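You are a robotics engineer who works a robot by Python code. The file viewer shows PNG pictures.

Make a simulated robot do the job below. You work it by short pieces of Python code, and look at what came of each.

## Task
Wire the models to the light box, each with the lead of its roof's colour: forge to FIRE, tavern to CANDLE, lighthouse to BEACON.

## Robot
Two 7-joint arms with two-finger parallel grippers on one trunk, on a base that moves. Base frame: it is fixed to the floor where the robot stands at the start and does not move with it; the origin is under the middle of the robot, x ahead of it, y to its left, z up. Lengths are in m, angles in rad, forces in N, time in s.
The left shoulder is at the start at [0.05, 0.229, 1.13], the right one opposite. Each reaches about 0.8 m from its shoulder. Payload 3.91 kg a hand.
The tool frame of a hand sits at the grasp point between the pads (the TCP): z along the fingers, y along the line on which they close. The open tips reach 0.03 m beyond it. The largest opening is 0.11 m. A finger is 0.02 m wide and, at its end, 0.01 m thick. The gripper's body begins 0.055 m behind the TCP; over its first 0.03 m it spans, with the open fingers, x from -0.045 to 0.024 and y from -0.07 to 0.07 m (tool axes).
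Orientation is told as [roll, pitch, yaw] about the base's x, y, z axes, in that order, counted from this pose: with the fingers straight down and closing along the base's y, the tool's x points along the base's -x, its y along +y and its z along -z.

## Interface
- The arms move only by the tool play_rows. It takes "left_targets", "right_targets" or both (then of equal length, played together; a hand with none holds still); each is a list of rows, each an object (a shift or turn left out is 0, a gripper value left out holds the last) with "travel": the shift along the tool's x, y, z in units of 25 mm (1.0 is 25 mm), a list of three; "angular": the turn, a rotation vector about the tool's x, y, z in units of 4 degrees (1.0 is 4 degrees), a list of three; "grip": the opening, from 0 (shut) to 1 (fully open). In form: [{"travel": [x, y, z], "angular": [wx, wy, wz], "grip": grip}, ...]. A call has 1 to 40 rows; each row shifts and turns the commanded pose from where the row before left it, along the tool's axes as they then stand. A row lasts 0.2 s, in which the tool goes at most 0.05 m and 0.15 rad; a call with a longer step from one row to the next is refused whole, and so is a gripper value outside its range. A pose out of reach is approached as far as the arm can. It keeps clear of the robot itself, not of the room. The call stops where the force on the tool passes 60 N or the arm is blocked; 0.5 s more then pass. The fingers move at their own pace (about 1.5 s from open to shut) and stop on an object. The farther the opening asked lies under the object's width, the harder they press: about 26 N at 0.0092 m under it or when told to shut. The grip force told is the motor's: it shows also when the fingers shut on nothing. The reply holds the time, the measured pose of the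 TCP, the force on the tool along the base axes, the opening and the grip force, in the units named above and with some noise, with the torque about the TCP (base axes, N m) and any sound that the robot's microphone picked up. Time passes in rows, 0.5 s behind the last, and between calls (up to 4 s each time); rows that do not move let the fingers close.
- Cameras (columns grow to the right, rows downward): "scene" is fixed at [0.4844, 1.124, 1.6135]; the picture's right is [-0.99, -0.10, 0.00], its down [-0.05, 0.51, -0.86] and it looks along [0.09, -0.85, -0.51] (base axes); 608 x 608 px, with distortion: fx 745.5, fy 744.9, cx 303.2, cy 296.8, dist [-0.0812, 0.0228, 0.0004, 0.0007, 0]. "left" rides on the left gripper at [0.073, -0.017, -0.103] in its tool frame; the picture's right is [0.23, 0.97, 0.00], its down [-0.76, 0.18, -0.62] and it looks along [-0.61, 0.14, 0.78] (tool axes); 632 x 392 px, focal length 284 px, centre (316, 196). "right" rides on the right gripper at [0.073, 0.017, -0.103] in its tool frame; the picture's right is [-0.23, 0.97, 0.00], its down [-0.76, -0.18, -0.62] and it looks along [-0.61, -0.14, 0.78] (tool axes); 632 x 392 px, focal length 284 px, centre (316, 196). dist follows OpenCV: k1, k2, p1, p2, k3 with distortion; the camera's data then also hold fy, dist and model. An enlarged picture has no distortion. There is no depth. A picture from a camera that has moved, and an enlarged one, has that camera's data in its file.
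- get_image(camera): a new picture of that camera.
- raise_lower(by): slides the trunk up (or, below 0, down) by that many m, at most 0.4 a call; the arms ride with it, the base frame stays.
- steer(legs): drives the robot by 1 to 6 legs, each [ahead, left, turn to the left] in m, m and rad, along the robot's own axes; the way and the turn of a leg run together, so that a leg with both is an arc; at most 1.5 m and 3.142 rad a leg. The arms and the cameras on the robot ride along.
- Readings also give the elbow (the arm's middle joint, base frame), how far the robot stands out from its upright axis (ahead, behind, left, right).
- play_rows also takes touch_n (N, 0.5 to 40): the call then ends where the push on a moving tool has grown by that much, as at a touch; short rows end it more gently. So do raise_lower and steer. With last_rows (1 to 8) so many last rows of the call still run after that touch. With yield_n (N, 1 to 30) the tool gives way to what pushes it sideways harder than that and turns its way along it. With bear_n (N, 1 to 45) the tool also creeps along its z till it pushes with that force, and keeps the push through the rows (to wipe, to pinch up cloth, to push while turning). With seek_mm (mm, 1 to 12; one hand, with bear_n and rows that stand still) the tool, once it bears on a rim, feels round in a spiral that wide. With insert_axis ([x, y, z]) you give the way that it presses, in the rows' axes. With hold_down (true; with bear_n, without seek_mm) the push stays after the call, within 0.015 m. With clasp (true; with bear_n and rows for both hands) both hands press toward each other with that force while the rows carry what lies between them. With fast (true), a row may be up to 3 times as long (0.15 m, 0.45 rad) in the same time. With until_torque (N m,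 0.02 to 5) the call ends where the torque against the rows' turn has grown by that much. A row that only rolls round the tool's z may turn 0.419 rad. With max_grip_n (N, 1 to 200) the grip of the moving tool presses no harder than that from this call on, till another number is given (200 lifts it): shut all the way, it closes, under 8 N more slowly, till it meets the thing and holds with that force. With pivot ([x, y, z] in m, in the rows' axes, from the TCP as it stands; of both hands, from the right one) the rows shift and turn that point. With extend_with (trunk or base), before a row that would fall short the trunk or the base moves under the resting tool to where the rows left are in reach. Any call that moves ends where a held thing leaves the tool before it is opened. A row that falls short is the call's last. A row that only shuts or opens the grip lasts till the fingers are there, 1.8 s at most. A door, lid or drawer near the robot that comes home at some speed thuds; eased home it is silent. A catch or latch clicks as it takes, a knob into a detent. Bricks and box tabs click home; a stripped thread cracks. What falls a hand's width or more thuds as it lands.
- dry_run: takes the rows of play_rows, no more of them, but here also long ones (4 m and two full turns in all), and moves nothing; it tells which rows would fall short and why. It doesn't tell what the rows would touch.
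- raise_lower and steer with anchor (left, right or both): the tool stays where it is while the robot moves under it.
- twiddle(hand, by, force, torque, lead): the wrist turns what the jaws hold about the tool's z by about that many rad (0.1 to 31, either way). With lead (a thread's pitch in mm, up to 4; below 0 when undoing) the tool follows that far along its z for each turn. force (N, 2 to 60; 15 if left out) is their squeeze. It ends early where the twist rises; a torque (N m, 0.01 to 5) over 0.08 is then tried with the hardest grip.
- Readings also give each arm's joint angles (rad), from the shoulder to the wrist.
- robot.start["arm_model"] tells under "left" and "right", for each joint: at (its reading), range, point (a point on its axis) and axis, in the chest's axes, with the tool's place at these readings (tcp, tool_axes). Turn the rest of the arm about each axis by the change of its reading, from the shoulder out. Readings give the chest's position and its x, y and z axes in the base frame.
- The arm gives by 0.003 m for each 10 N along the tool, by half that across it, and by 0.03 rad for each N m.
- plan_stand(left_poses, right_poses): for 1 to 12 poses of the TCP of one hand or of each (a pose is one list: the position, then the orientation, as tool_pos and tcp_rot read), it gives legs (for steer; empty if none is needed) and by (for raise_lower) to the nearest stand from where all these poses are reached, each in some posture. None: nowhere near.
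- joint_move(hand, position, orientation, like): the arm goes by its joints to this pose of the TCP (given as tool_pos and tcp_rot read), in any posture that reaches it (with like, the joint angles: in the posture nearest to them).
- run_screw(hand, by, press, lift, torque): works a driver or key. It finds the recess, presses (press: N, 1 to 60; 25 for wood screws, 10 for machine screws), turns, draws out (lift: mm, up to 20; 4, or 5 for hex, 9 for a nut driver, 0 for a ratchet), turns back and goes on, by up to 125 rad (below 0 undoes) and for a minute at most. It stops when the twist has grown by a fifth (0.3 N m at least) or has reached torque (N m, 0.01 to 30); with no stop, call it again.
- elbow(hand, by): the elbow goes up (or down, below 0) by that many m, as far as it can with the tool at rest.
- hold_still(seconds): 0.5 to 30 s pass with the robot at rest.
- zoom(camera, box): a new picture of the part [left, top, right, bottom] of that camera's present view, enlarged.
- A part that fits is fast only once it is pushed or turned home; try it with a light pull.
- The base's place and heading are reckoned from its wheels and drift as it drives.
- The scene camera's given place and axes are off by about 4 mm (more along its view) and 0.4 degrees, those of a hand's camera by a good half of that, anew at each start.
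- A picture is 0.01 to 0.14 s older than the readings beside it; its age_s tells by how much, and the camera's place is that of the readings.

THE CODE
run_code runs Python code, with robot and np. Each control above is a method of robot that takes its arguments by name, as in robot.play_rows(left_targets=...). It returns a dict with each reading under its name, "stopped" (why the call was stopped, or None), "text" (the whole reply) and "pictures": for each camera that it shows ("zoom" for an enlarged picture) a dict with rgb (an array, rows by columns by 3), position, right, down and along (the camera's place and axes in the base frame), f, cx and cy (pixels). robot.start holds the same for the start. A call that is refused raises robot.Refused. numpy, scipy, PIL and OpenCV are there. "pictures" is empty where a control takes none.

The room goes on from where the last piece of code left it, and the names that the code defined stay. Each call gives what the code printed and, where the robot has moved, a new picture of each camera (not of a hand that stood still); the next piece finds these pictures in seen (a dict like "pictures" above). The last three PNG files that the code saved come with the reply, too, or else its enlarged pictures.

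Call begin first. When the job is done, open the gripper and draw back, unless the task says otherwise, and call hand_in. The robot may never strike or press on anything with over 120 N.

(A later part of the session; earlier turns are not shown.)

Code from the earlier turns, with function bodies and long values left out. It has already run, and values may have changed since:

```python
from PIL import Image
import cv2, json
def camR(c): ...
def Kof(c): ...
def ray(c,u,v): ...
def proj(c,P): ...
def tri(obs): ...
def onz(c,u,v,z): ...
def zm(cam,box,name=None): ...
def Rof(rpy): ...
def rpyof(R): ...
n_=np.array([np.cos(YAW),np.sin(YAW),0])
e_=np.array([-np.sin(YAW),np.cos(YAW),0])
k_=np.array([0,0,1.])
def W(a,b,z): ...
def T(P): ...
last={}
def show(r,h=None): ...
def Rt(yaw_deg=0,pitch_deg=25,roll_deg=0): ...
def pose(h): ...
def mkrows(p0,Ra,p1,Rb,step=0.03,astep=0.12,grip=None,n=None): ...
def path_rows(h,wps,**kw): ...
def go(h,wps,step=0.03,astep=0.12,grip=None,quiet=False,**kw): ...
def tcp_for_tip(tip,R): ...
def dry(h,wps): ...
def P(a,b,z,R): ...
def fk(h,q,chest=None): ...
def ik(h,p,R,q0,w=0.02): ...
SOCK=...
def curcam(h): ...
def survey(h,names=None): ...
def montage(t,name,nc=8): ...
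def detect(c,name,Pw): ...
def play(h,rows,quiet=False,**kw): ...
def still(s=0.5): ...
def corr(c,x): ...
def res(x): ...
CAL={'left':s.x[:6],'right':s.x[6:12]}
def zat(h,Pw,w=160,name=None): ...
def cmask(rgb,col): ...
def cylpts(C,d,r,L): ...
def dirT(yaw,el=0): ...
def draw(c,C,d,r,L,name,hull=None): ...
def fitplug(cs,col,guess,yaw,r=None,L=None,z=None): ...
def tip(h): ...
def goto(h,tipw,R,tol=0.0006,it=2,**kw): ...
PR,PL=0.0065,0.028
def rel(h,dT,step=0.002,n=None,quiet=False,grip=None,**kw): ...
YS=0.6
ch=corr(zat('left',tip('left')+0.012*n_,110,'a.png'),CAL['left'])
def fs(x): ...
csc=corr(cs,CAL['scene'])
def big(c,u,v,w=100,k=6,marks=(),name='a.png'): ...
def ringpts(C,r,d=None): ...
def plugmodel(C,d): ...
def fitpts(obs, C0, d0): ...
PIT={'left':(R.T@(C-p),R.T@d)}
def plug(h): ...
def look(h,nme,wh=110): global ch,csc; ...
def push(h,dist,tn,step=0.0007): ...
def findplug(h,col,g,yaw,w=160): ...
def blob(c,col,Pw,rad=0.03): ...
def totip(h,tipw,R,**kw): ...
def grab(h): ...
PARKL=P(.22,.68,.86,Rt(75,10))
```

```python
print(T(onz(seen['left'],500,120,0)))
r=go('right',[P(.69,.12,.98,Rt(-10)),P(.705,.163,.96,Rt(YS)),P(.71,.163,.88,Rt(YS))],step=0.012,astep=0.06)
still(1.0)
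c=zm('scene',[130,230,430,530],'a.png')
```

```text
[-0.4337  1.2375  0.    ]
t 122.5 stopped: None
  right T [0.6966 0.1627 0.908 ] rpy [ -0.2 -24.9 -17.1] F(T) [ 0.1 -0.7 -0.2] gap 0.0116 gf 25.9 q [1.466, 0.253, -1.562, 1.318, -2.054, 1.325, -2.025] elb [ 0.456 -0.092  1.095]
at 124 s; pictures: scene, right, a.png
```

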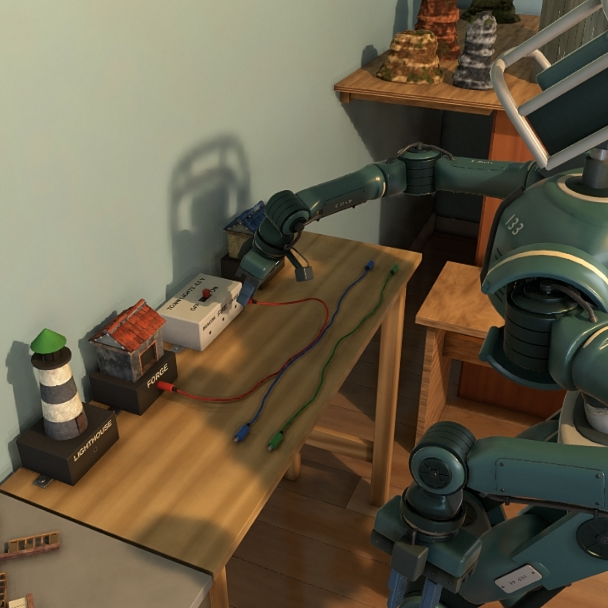

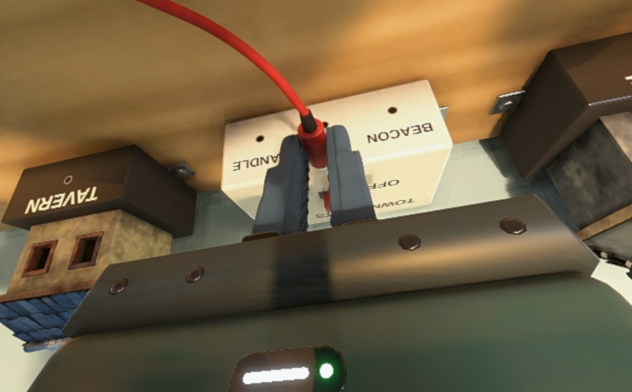

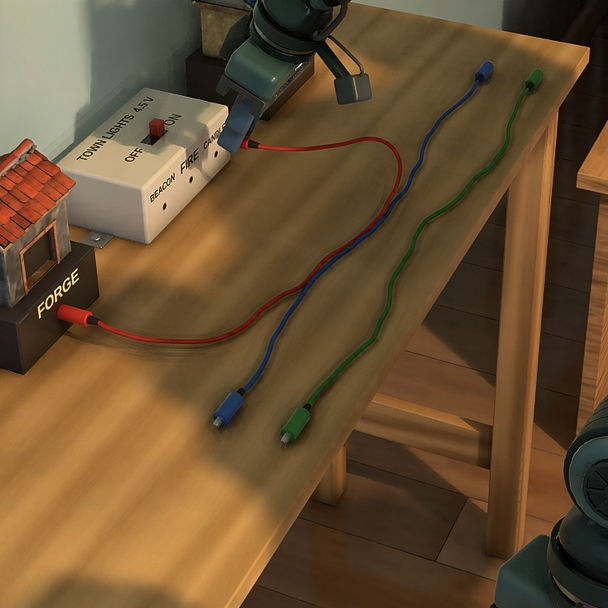

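```python
def preins(h,nme,gap=0.010,R=None):
    R=Rt(YS) if R is None else R
    d=dirT(np.radians(YS)); Cw=SOCK[nme]-d*(0.0225+gap); p=Cw-R@PIT[h][0]
    return p,R
r=go('right',[preins('right','FI',0.012)],step=0.006)
still(); look('right','FI')
```

```text
t 126.0 stopped: None
  right T [0.7106 0.1622 0.8504] rpy [ -0.2 -25.  -17. ] F(T) [ 0.  -1.5 -0.7] gap 0.0116 gf 26.1 q [1.381, 0.208, -1.607, 1.192, -2.105, 1.21, -2.054] elb [ 0.456 -0.08   1.066]
model: socket-pin mm [11.5  0.9  1.2]
at 126 s; pictures: scene, right, a.png, b.png
```

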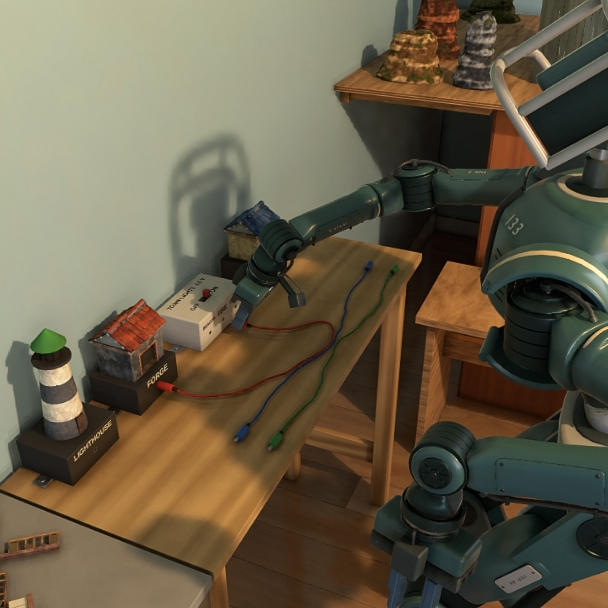

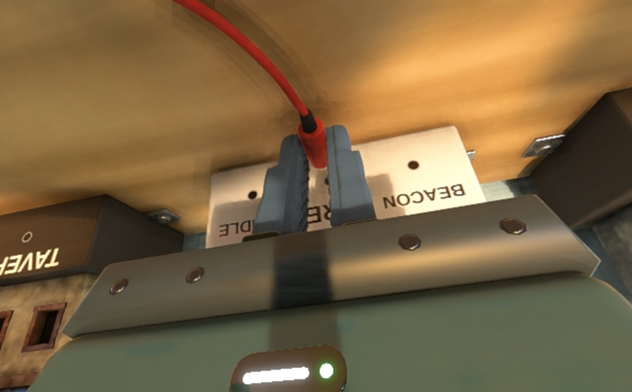

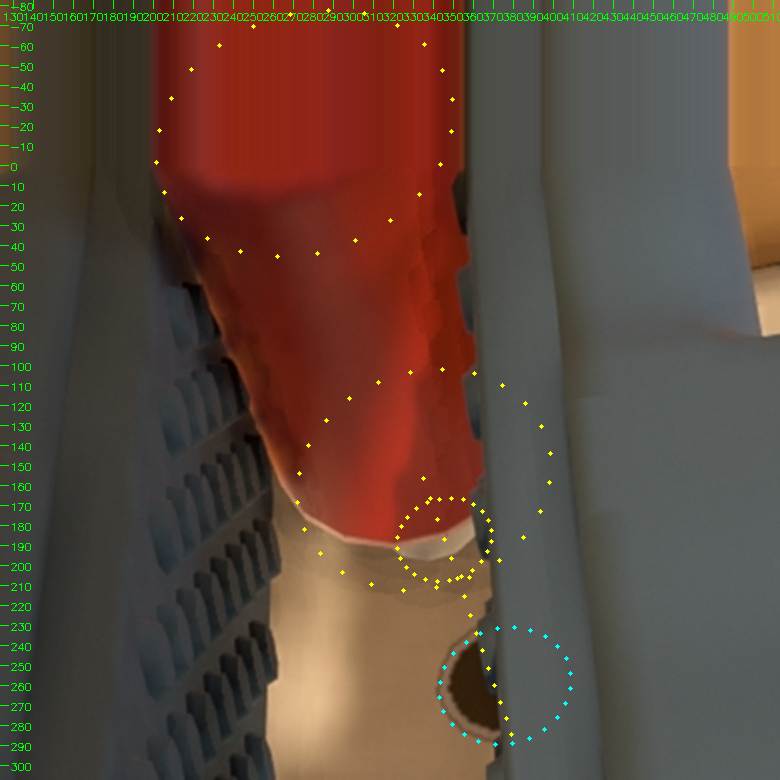

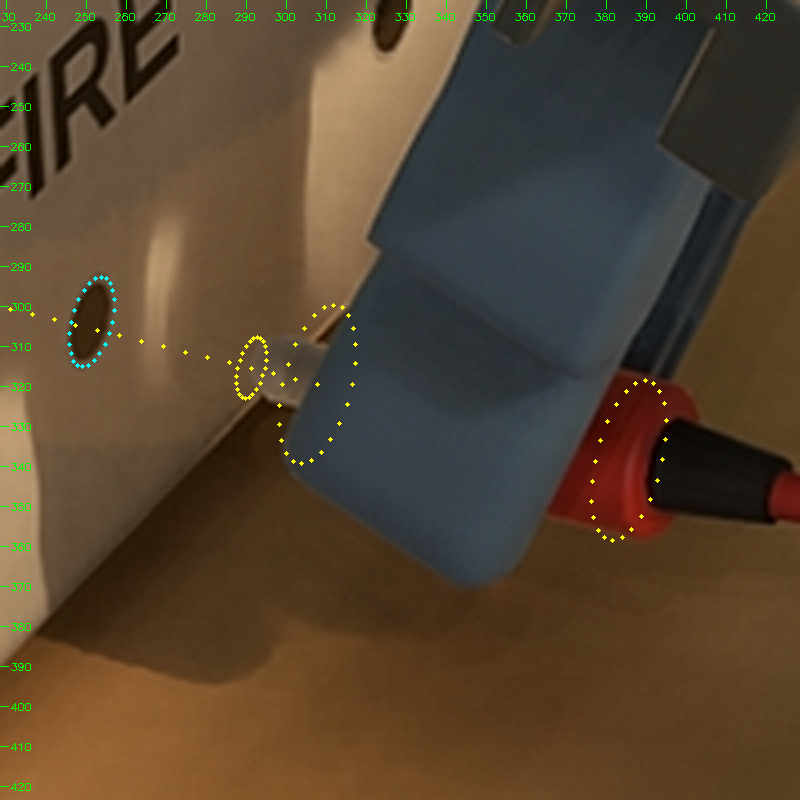

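```python
def refit(h,obs,sob):
    C0,d0=plug(h); C,d=fitpts(obs,C0,d0); Sx,e=tri(sob); pin=C+d*.0225
    p,R=pose(h); PIT[h]=(R.T@(C-p),R.T@d)
    off=T(Sx-pin); print('socket',T(Sx),e,'socket-pin mm',(off*1000).round(1),'PIT',PIT[h]); return off
off=refit('right',[(ch,-.014,270,-45),(ch,.014,320,134),(csc,-.014,393.5,337),(csc,.02,298.5,316)],[(ch,373,258),(csc,251.5,304)])
```

```text
plug C [0.7213 0.162  0.8283] yaw,el [-0.2 -0.9] res mm [-0.3  0.8  0.3  0.5  0.1  0.9  0.5  0.4]
socket [0.7583 0.1633 0.8293] [0.0001, 0.0001] socket-pin mm [14.5  1.4  1.3] PIT (array([-0.0004, -0.0004,  0.0244]), array([-0.8992, -0.0158,  0.4372]))
at 126 s; pictures: none, as the robot has not moved
```

```python
def look(h,nme,wh=130):
    global ch,csc
    C,d=plug(h)
    c0=curcam(h); cc=corr(c0,CAL[h]); u,v=proj(cc,C+0.004*d)[0]; l=int(u-wh/2); t=int(v-wh*392/632/2)
    ch=corr(zm(h,[l,t,l+wh,t+round(wh*392/632)]),CAL[h])
    cs=zat('scene',C-0.012*e_+0.01*d,100); csc=corr(cs,CAL['scene'])
    big(ch,316,196,390,2,[(proj(ch,plugmodel(C,d)),(255,255,0)),(proj(ch,ringpts(SOCK[nme],.0037)),(0,255,255))],'a.png')
    u,v=proj(csc,C+0.006*d)[0]
    big(csc,u,v,200,4,[(proj(csc,plugmodel(C,d)),(255,255,0)),(proj(csc,ringpts(SOCK[nme],.0037)),(0,255,255))],'b.png')
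    print('model: socket-pin mm',(T(SOCK[nme]-(C+d*.0225))*1000).round(1))
    print('hand: rear,front,sock',proj(ch,[C-.014*d,C+.014*d,SOCK[nme]]).round(1).tolist(),' scene: rear,pin,sock',proj(csc,[C-.014*d,C+.02*d,SOCK[nme]]).round(1).tolist())
def big(c,u,v,w=100,k=6,marks=(),name='a.png'):
    x0=int(u-w/2);y0=int(v-w/2); im=cv2.getRectSubPix(c['rgb'],(w,w),(x0+(w-1)/2,y0+(w-1)/2)); im=cv2.resize(im,None,fx=k,fy=k,interpolation=cv2.INTER_CUBIC)
    st=10 if k>=4 else 20
    for i in range(0,w):
        if (x0+i)%st==0: cv2.line(im,(int((i+.5)*k),0),(int((i+.5)*k),8),(0,255,0)); cv2.putText(im,str(x0+i),(int(i*k)-10,20),0,0.35,(0,255,0))
        if (y0+i)%st==0: cv2.line(im,(0,int((i+.5)*k)),(8,int((i+.5)*k)),(0,255,0)); cv2.putText(im,str(y0+i),(10,int(i*k)+6),0,0.35,(0,255,0))
    for (pts,col) in marks:
        for p in np.atleast_2d(pts): cv2.circle(im,(int(round((p[0]-x0+.5)*k)),int(round((p[1]-y0+.5)*k))),1,col,-1)
    Image.fromarray(im).save(name)
rel('right',[0.0105,0.0014,0.0012],step=0.002)
still(); look('right','FI')
```

```text
tip [0.7339 0.165  0.8252] rpy [  0.1 -24.9   0.8] F [1.  0.2 0.3] M [ 0.02  0.04 -0.02] gap 0.0116 gf 26.1
model: socket-pin mm [ 3.6 -0.6 -0.5]
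hand: rear,front,sock [[287.1, 92.7], [335.1, 243.5], [346.6, 293.4]]  scene: rear,pin,sock [[384.6, 336.3], [291.3, 313.9], [275.6, 310.1]]
at 128 s; pictures: scene, right, a.png, b.png
```

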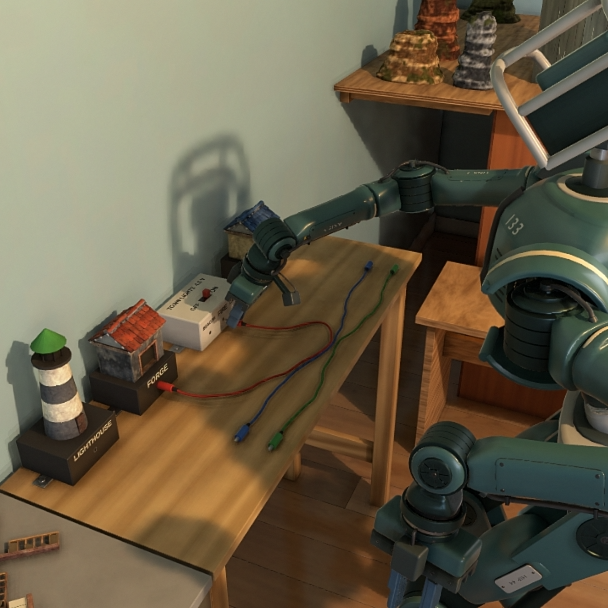

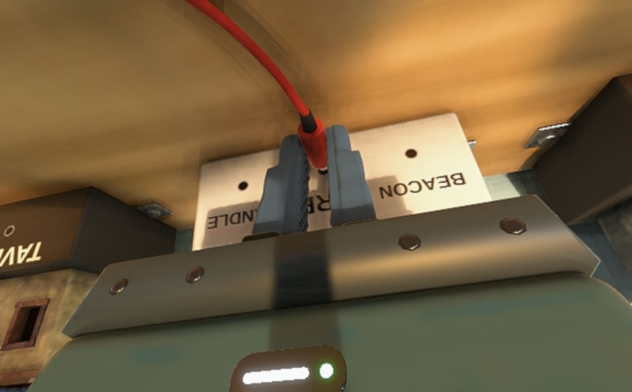

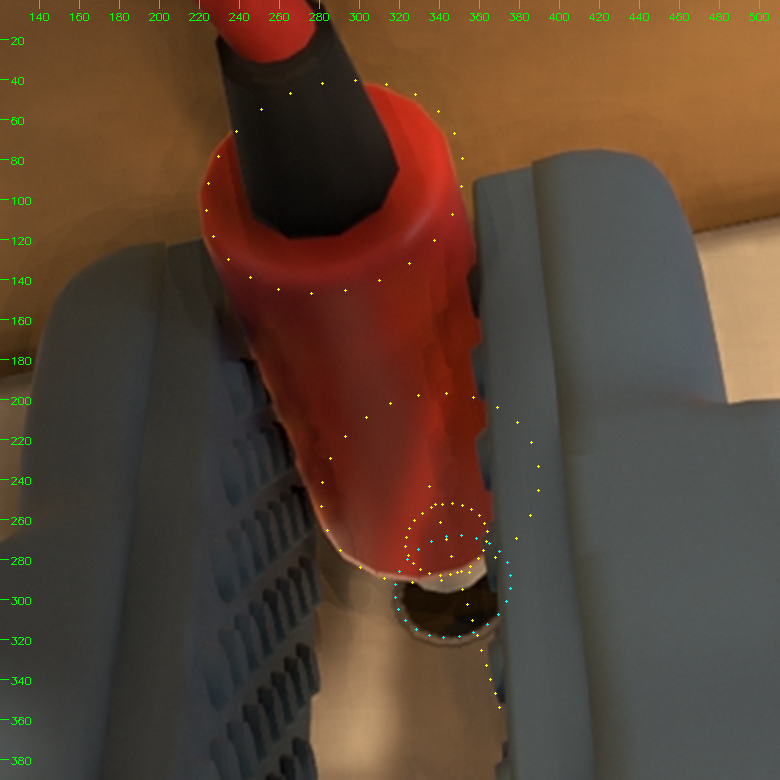

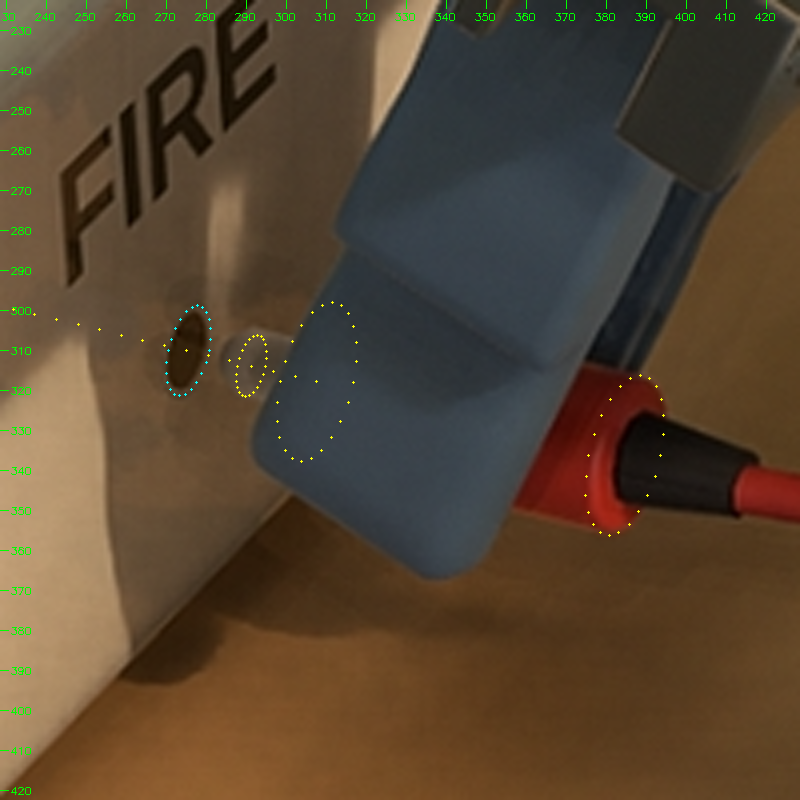

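```python
def insert(h,first=0.005,maxn=8,step=0.002):
    d=T(dirT(np.radians(YS))); snap=False; tot=0
    r=rel(h,d*first,step=0.0008,touch_n=7); tot+=first
    for i in range(maxn):
        F=T(last[h+'_wrist_force']); lat=np.array([0,F[1],F[2]]); lat=np.where(np.abs(lat)>1.8,lat,0)*0.00014
        if 'snap' in r['text']: snap=True
        if snap or r['stopped'] or F[0]<-14: break
        r=rel(h,d*step+lat,n=4,touch_n=10); tot+=step
    if 'snap' in r['text']: snap=True
    print('snap',snap,'pushed',tot); return snap
rel('right',[0,-0.0004,-0.0002],n=1,quiet=True)
insert('right')
look('right','FI')
```

```text
tip [0.7382 0.1637 0.8243] rpy [  0.  -24.9   0.8] F [-0.5  0.9 -0.3] M [0.   0.02 0.03] gap 0.0116 gf 25.7
 tip [0.7398 0.1636 0.824 ] rpy [  0.  -24.9   0.8] F [-2.8  1.  -0.9] M [0.06 0.1  0.07] gap 0.0116 gf 26.4
 tip [0.7417 0.1645 0.8235] rpy [  0.4 -24.6   0.7] F [-3.2  1.4 -1.9] M [0.04 0.13 0.03] gap 0.0116 gf 26.3
 tip [0.7423 0.1645 0.8236] rpy [  0.3 -24.8   0.7] F [-6.   0.8 -0.4] M [0.02 0.13 0.04] gap 0.0116 gf 25.5
 tip [0.7441 0.1637 0.8244] rpy [  0.2 -24.6   0.8] F [-9.7  0.2  1.5] M [-0.    0.27  0.04] gap 0.0116 gf 26.4
  text: ['heard: snap']
 tip [0.746  0.1646 0.8241] rpy [  0.2 -24.6   0.7] F [-7.  -0.5  0.1] M [-0.04  0.16  0.01] gap 0.0116 gf 25.4
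snap True pushed 0.015000000000000001
model: socket-pin mm [-8.4 -0.5  0.7]
hand: rear,front,sock [[288.3, 92.3], [335.3, 243.7], [331.6, 249.0]]  scene: rear,pin,sock [[388.2, 336.2], [295.5, 314.5], [312.2, 316.0]]
at 136 s; pictures: scene, right, a.png, b.png
```

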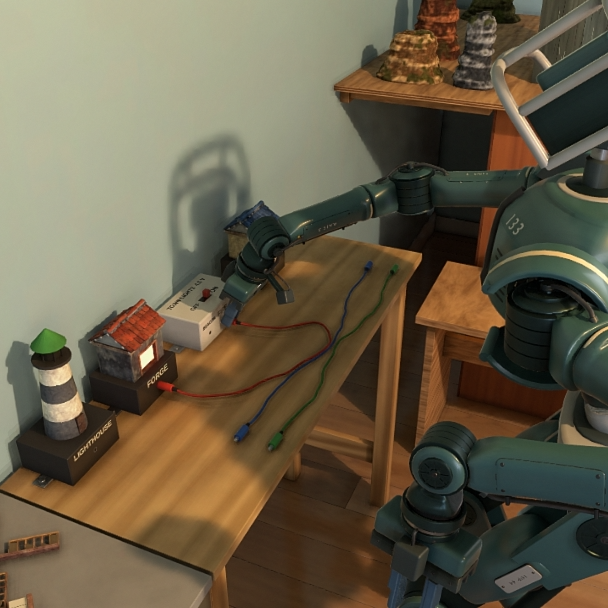

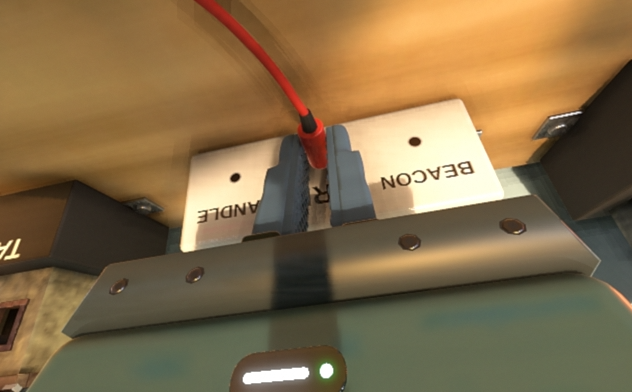

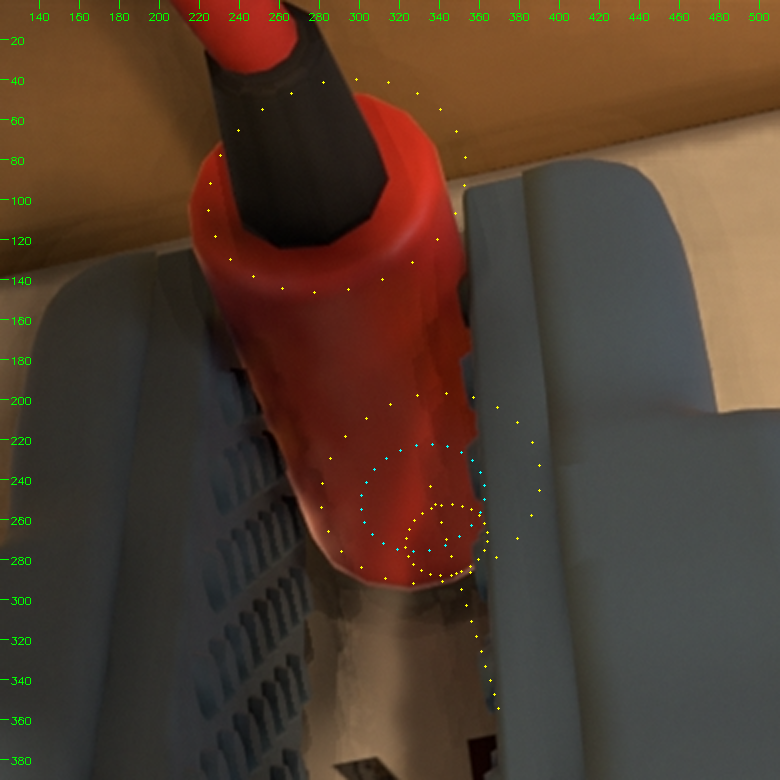

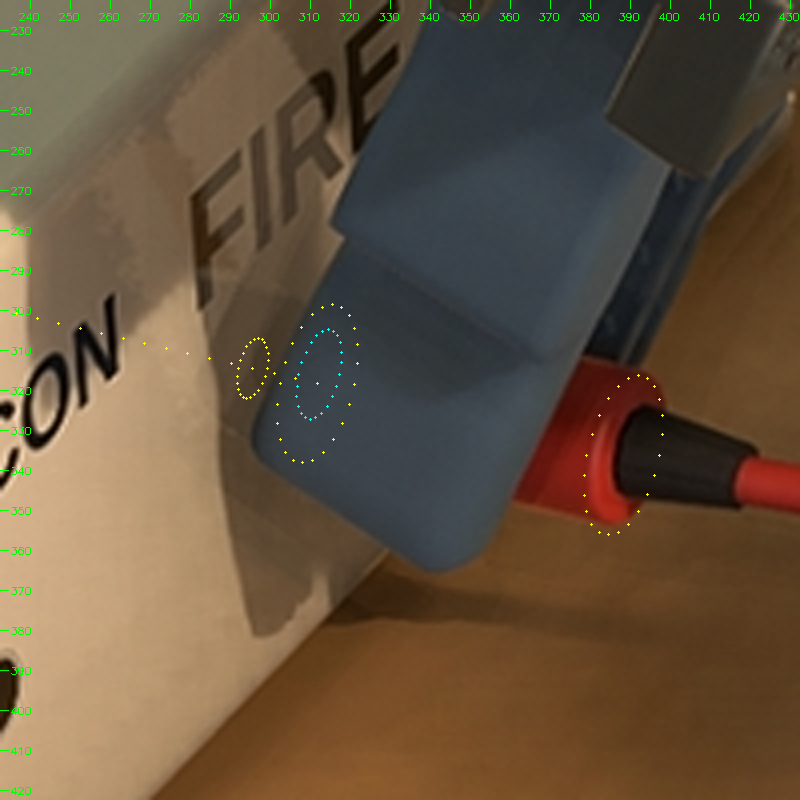

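```python
def seat_release(h,op=0.22):
    push(h,0.002,6,step=0.0005)
    F=T(still()[h+'_wrist_force']); print('after seat',F.round(1))
    back=min(0.004,max(0,(2.5-F[0]))*0.0004)
    rel(h,[-back,0,0],n=4,quiet=True)
    F=T(still()[h+'_wrist_force']); print('pull',back,F.round(1),T(tip(h)))
    rel(h,[max(0,F[0]+1.5)*0.0004,0,0],n=3)
    rel(h,[0,0,0],n=1,grip=op,quiet=True)
    rel(h,[-0.008,0,0.04],step=0.006)
seat_release('right')
r=go('right',[P(.66,.10,.93,Rt(0))],step=0.02,grip=0.3)
still()
c=zm('scene',[130,230,430,530],'a.png')
c=zat('scene',SOCK['FI']-0.02*n_-0.012*e_,100,'b.png')
```

```text
tip [0.7473 0.1642 0.8254] rpy [  0.3 -24.4   0.7] F [-7.6  0.6 -1.8] M [0.01 0.21 0.02] gap 0.0116 gf 26.2
after seat [-8.   1.2 -1.3]
pull 0.004 [ 0.4  1.3 -0.7] [0.7474 0.1643 0.8253]
 tip [0.7473 0.1642 0.8253] rpy [  0.2 -24.9   0.7] F [-0.   1.8 -1.4] M [0.04 0.05 0.03] gap 0.0116 gf 26.3
 tip [0.7406 0.1643 0.8634] rpy [  0.2 -24.9   0.7] F [ 0.8  0.4 -0.4] M [ 0.01  0.01 -0.01] gap 0.0235 gf 0.0
t 144.0 stopped: None
  right T [0.6485 0.1003 0.9584] rpy [  0.3 -25.3 -17.6] F(T) [-0.   0.4  0.7] gap 0.0326 gf 0.1 q [1.511, 0.52, -1.491, 1.689, -2.019, 1.45, -1.962] elb [ 0.431 -0.169  1.115]
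at 145 s; pictures: scene, right, a.png, b.png
```

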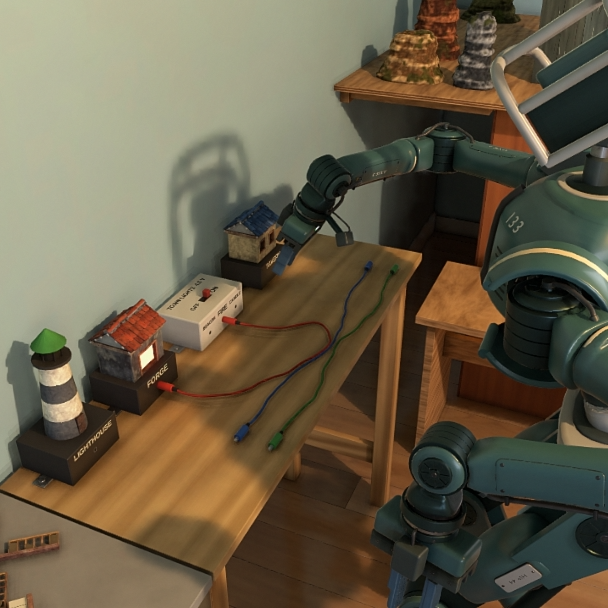

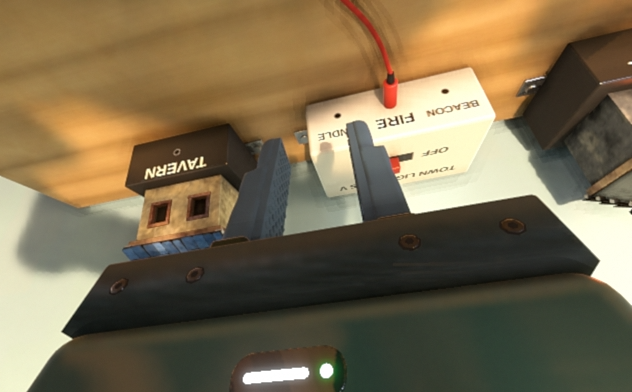

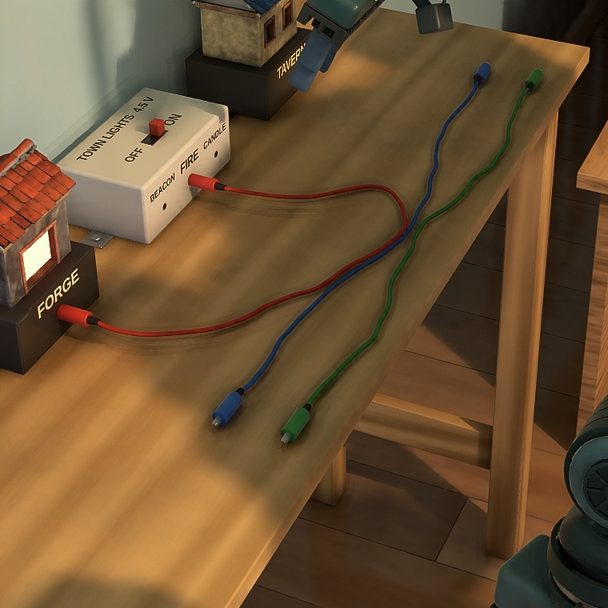

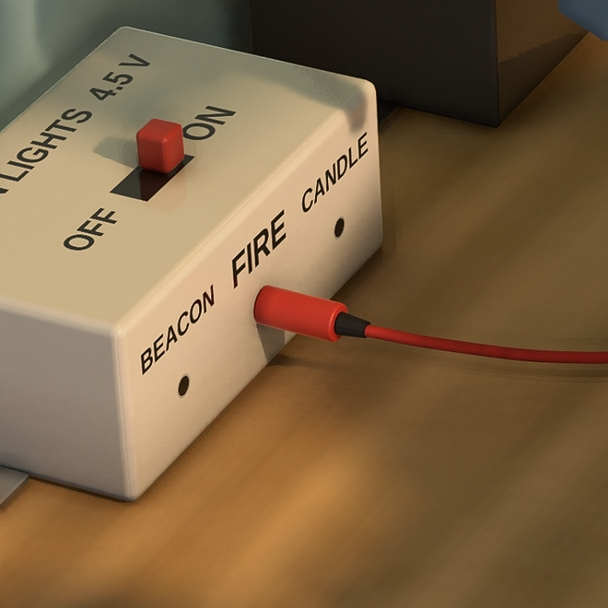

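```python
def depth(nme,col,cam='scene',name='a.png',w=100):
    d=dirT(np.radians(YS)); C0=SOCK[nme]-d*0.014
    c=corr(zat(cam,C0-(0.012*e_ if cam=='scene' else 0),w),CAL[cam])
    u,v=proj(c,C0)[0]
    big(c,u,v,160 if cam=='scene' else 260,5 if cam=='scene' else 3,[(proj(c,cylpts(C0,d,PR,PL)[::2]),(255,255,0))],name)
    return c
depth('FO','red',name='a.png'); depth('FI','red',name='b.png'); depth('FI','red','right','c.png',105);
```

```text
at 145 s; pictures: a.png, b.png, c.png
```

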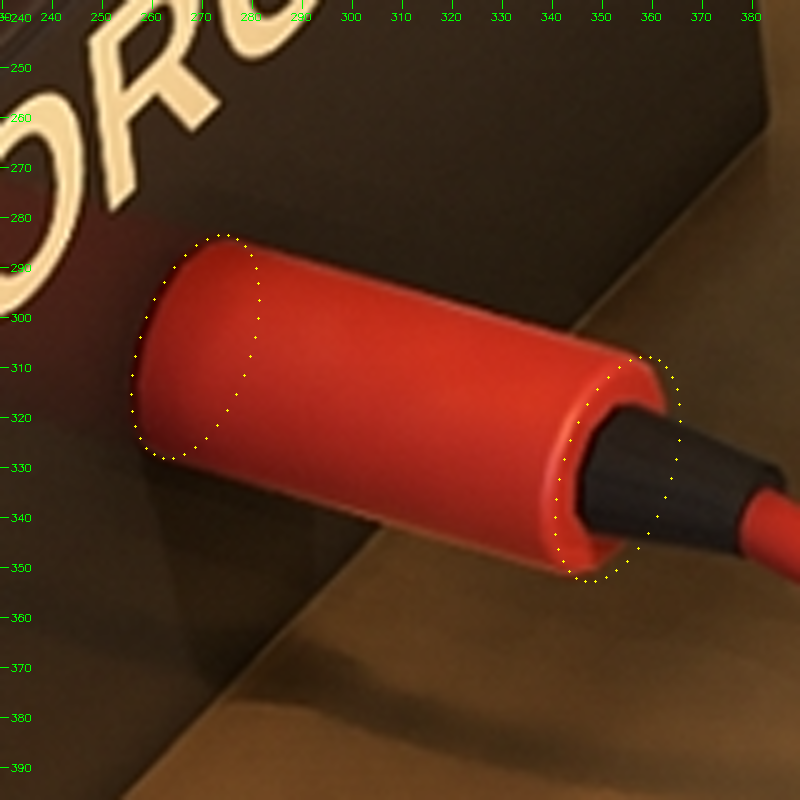

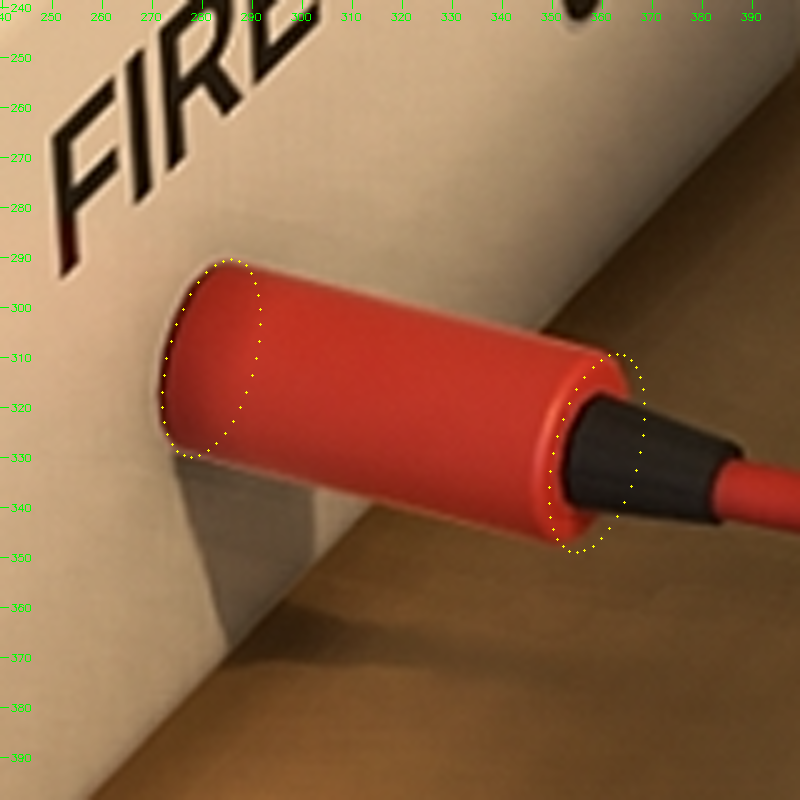

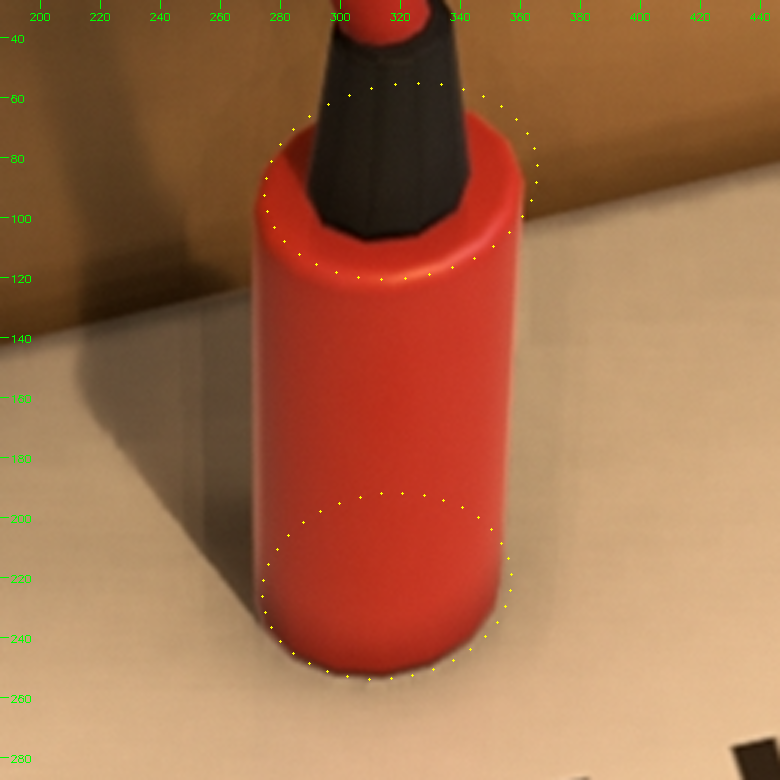

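```python
c=corr(zat('scene',W(.58,-.2,.81),100),CAL['scene'])
Cb,d,rr,LL,hs,yw=fitplug([c],'blue',W(.58,-.2,.8075),-90,z=.8075)
a,b,_=T(Cb)
r=go('right',[P(.62,-.10,.93,Rt(-45)),P(a,b+.02,.89,Rt(yw)),P(a-.003,b+.005,.845,Rt(yw))],grip=0.3)
still()
C,yw=findplug('right','blue',Cb,yw)
print('plug-tip mm',(T(C-tip('right'))*1000).round(1))
c=corr(zat('scene',C+0.01*k_,100,'b.png'),CAL['scene'])
```

```text
plug [ 0.5881 -0.2029  0.8075] yaw -87.2 r,L 0.0063 0.0231 rms mm 0.52
t 148.3 stopped: None
  right T [ 0.5839 -0.1843  0.8728] rpy [  -0.3  -25.1 -104.9] F(T) [-0.9 -0.2 -0.5] gap 0.0326 gf 0.0 q [1.323, 0.976, -1.496, 1.66, -2.07, 1.719, -0.932] elb [ 0.34  -0.279  1.082]
plug [ 0.5807 -0.1993  0.8075] yaw -86.1 r,L 0.0067 0.0275 rms mm 0.32
plug-tip mm [ -3.8  -2.6 -38.4]
at 149 s; pictures: scene, right, a.png, b.png
```

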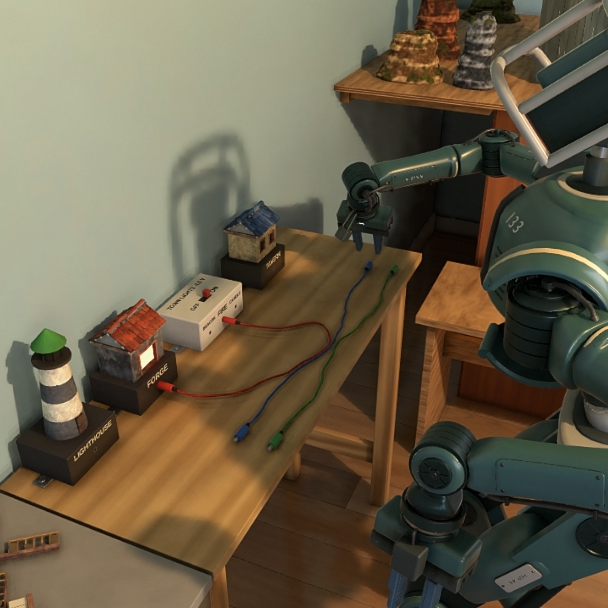

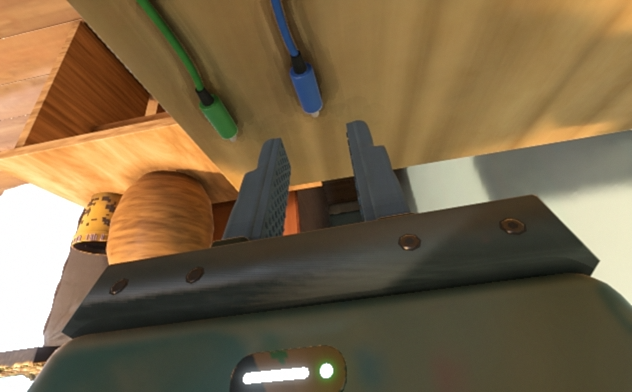

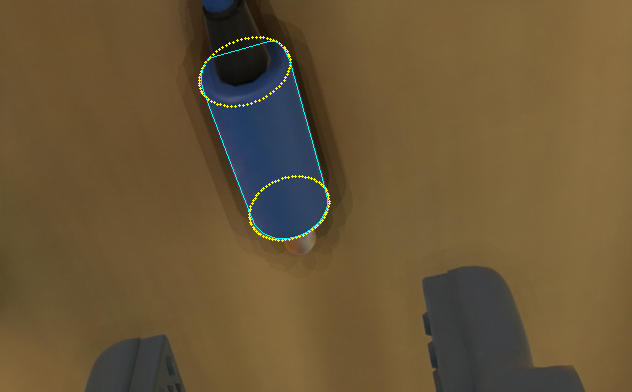

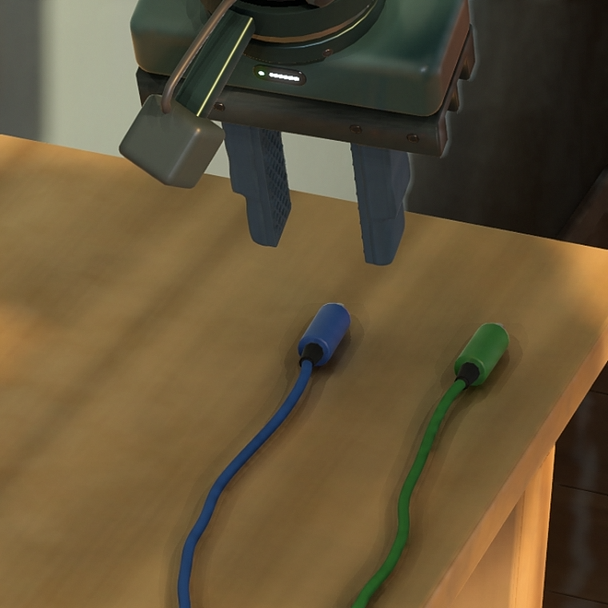

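```python
def descend(h,col,C,yw,back):
    d=dirT(np.radians(yw))
    totip(h,C-d*back+0.008*k_,Rt(yw),step=0.008)
    rel(h,[0,0,-0.017],step=0.001,touch_n=2.5)
    C2,yw2=findplug(h,col,C,yw,160)
    o=C2-tip(h); print('plug-tip fwd,left,up mm',np.round([o@d*1e3,o@np.cross(k_,d)*1e3,o[2]*1e3],1))
    corr(zat('scene',C+0.01*k_-0.01*e_,100,'b.png'),CAL['scene'])
    return C2,yw2
C,yw=descend('right','blue',C,-86.3,0.0035)
```

```text
tip [ 0.5808 -0.1962  0.815 ] rpy [ -0.2 -24.9 -86.5] F [-0.5 -1.1  0.9] gap 0.0326
t 153.4 stopped: stopped in row 15 (right hand): the force on the tool changed by as much as was asked; the commanded pose now lies on the row's line, as far along as the tool got
  right T [ 0.5787 -0.1843  0.8313] rpy [  -0.2  -24.9 -104.3] F(T) [-0.3  0.4  0. ] gap 0.0326 gf 0.1 q [1.25, 0.962, -1.525, 1.635, -2.117, 1.635, -0.911] elb [ 0.337 -0.276  1.068]
  text: ["stopped in row 15 (right hand): the force on the tool changed by as much as was asked; the commanded pose now lies on the row's line, as far along as the tool got"]
 tip [ 0.5793 -0.197   0.8041] rpy [ -0.2 -24.9 -86.5] F [-0.3  0.4  0. ] M [ 0.   -0.01 -0.04] gap 0.0326 gf 0.1
plug [ 0.5798 -0.2002  0.8075] yaw -87.2 r,L 0.0067 0.0275 rms mm 0.45
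plug-tip fwd,left,up mm [3.3 0.2 3.4]
at 153 s; pictures: scene, right, a.png, b.png
```

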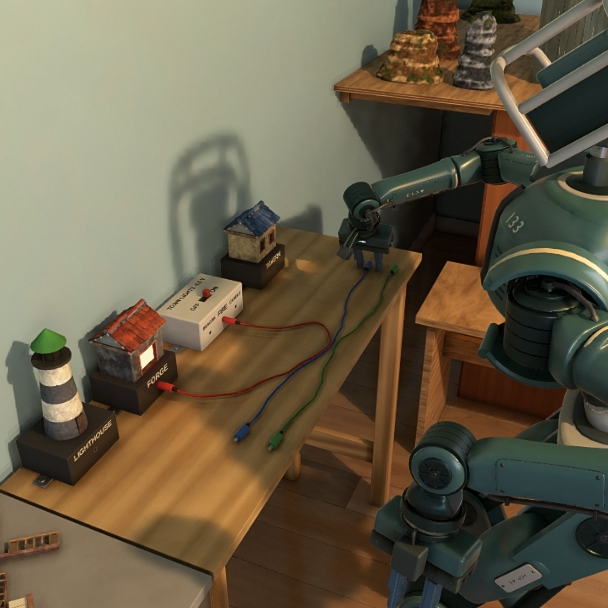

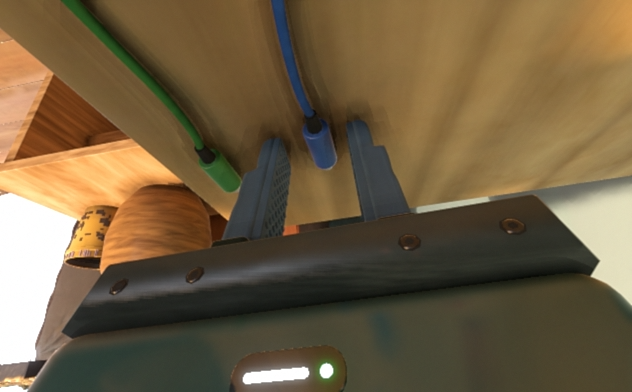

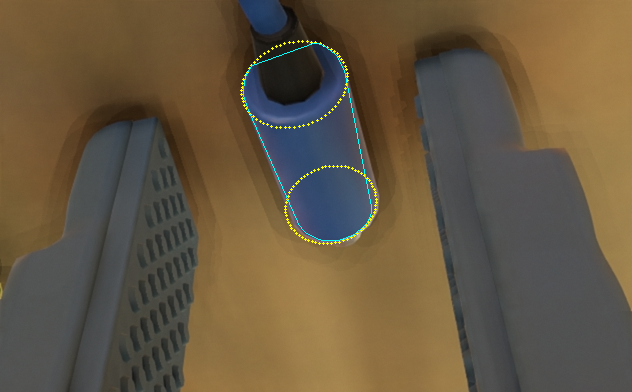

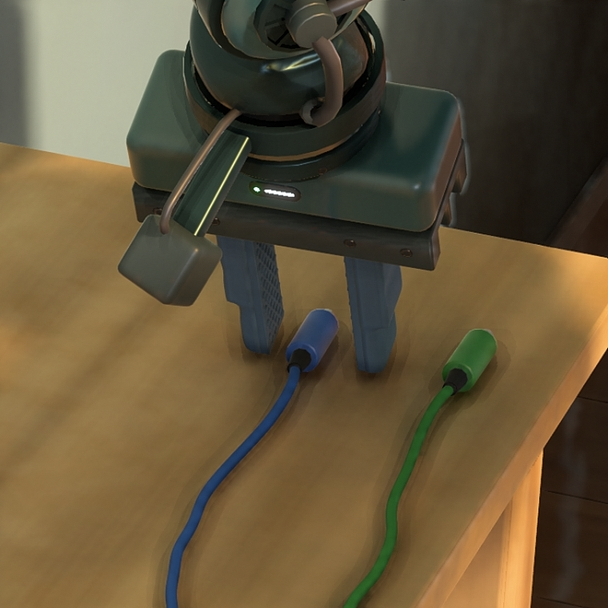

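```python
rel('right',[0,0.0015,0.0002],n=2)
grab('right')
PIT['right']=(np.array([-0.0017,-0.0004,0.025]),np.array([-np.cos(np.radians(25)),0,np.sin(np.radians(25))]))
r=go('right',[P(.62,-.16,.87,Rt(-55)),P(.68,-.09,.86,Rt(-10)),preins('right','TA',0.03),preins('right','TA',0.012)],step=0.010,astep=0.06)
still(); look('right','TA')
```

```text
tip [ 0.5795 -0.1956  0.8054] rpy [ -0.2 -24.9 -86.5] F [-0.3 -0.4  0.6] M [-0.02 -0.01 -0.03] gap 0.0326 gf 0.1
 tip [ 0.5794 -0.1959  0.8054] rpy [ -0.2 -24.9 -86.5] F [-0.8 -0.8 -0.4] M [-0.03 -0.02  0.01] gap 0.0117 gf 26.2
 tip [ 0.5801 -0.1955  0.8394] rpy [ -0.2 -24.9 -86.5] F [-0.9  0.5 -0.2] M [-0.01 -0.03  0.05] gap 0.0117 gf 26.6
t 164.8 stopped: None
  right T [ 0.7126 -0.0657  0.8527] rpy [  0.  -25.3 -17. ] F(T) [ 0.2 -0.3  1.2] gap 0.0117 gf 26.3 q [1.33, 0.757, -1.527, 1.405, -2.023, 1.08, -2.398] elb [ 0.387 -0.231  1.069]
model: socket-pin mm [13.6 -0.7 -1.1]
hand: rear,front,sock [[285.9, 94.0], [336.0, 243.4], [358.4, 326.1]]  scene: rear,pin,sock [[385.9, 334.3], [299.7, 315.5], [260.4, 308.5]]
at 165 s; pictures: scene, right, a.png, b.png
```

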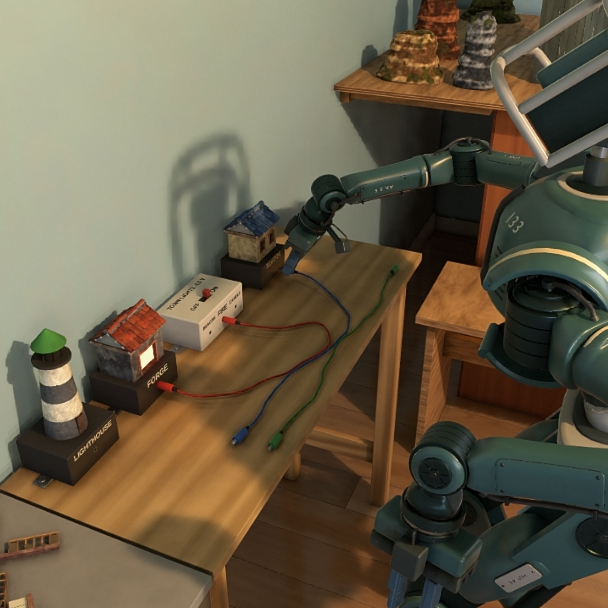

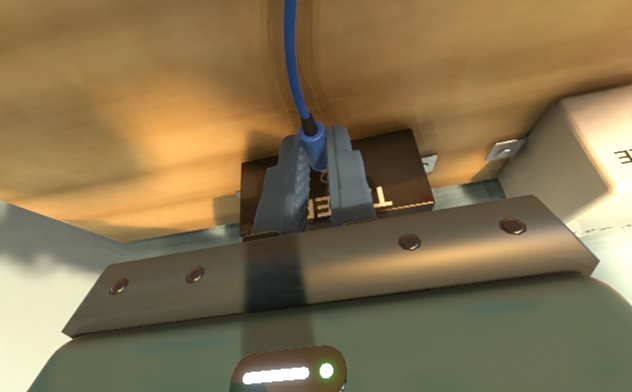

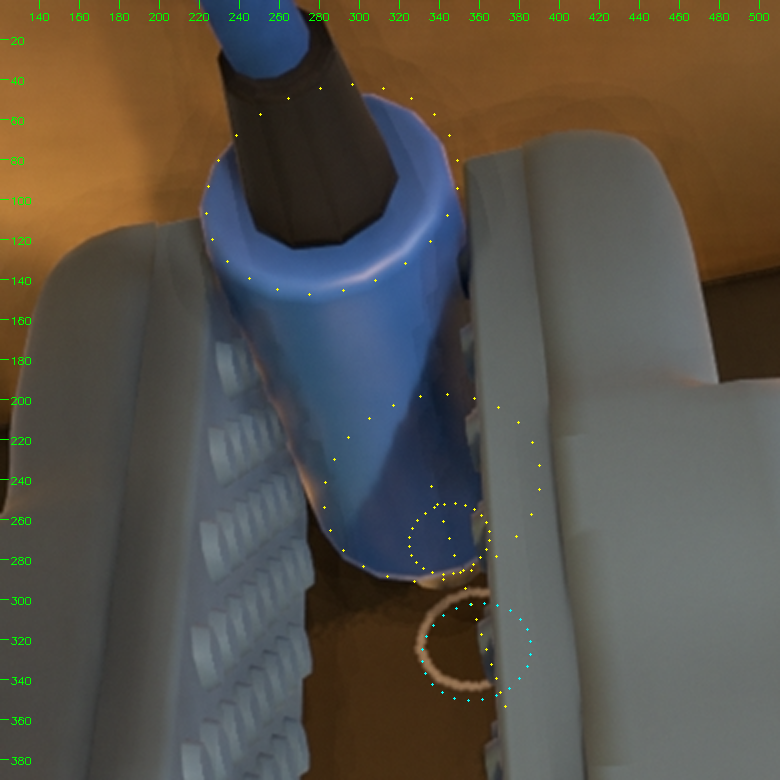

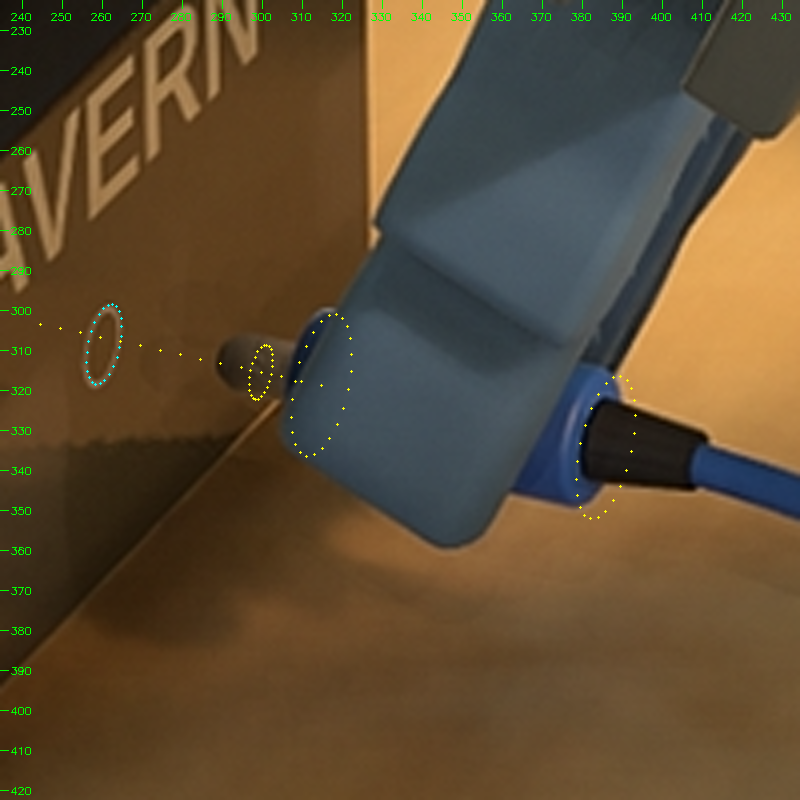

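```python
off=refit('right',[(ch,-.014,284,97),(ch,.014,333.5,244),(csc,-.014,382.5,331.5),(csc,.02,296,312.5)],[(ch,357,320),(csc,260.4,309)])
rel('right',[off[0]-0.004,off[1],off[2]],step=0.002)
still(); look('right','TA')
```

```text
plug C [ 0.726  -0.0665  0.8309] yaw,el [0.6 0.7] res mm [-0.1  0.6  0.   0.7  0.2  0.6  0.3  0.5]
socket [ 0.7608 -0.0667  0.8293] [0.0003, 0.0003] socket-pin mm [12.3 -0.4 -1.8] PIT (array([-0.0029, -0.0009,  0.0256]), array([-0.9091,  0.0002,  0.4165]))
 tip [ 0.7341 -0.0669  0.8223] rpy [ -0.2 -25.3   0.7] F [-0.3 -0.1  0.1] M [-0.   -0.03 -0.01] gap 0.0117 gf 26.0
model: socket-pin mm [3.8 1.  2.1]
hand: rear,front,sock [[281.6, 96.6], [333.6, 247.9], [360.5, 313.4]]  scene: rear,pin,sock [[387.3, 335.4], [301.6, 316.0], [284.7, 308.5]]
at 167 s; pictures: scene, right, a.png, b.png
```

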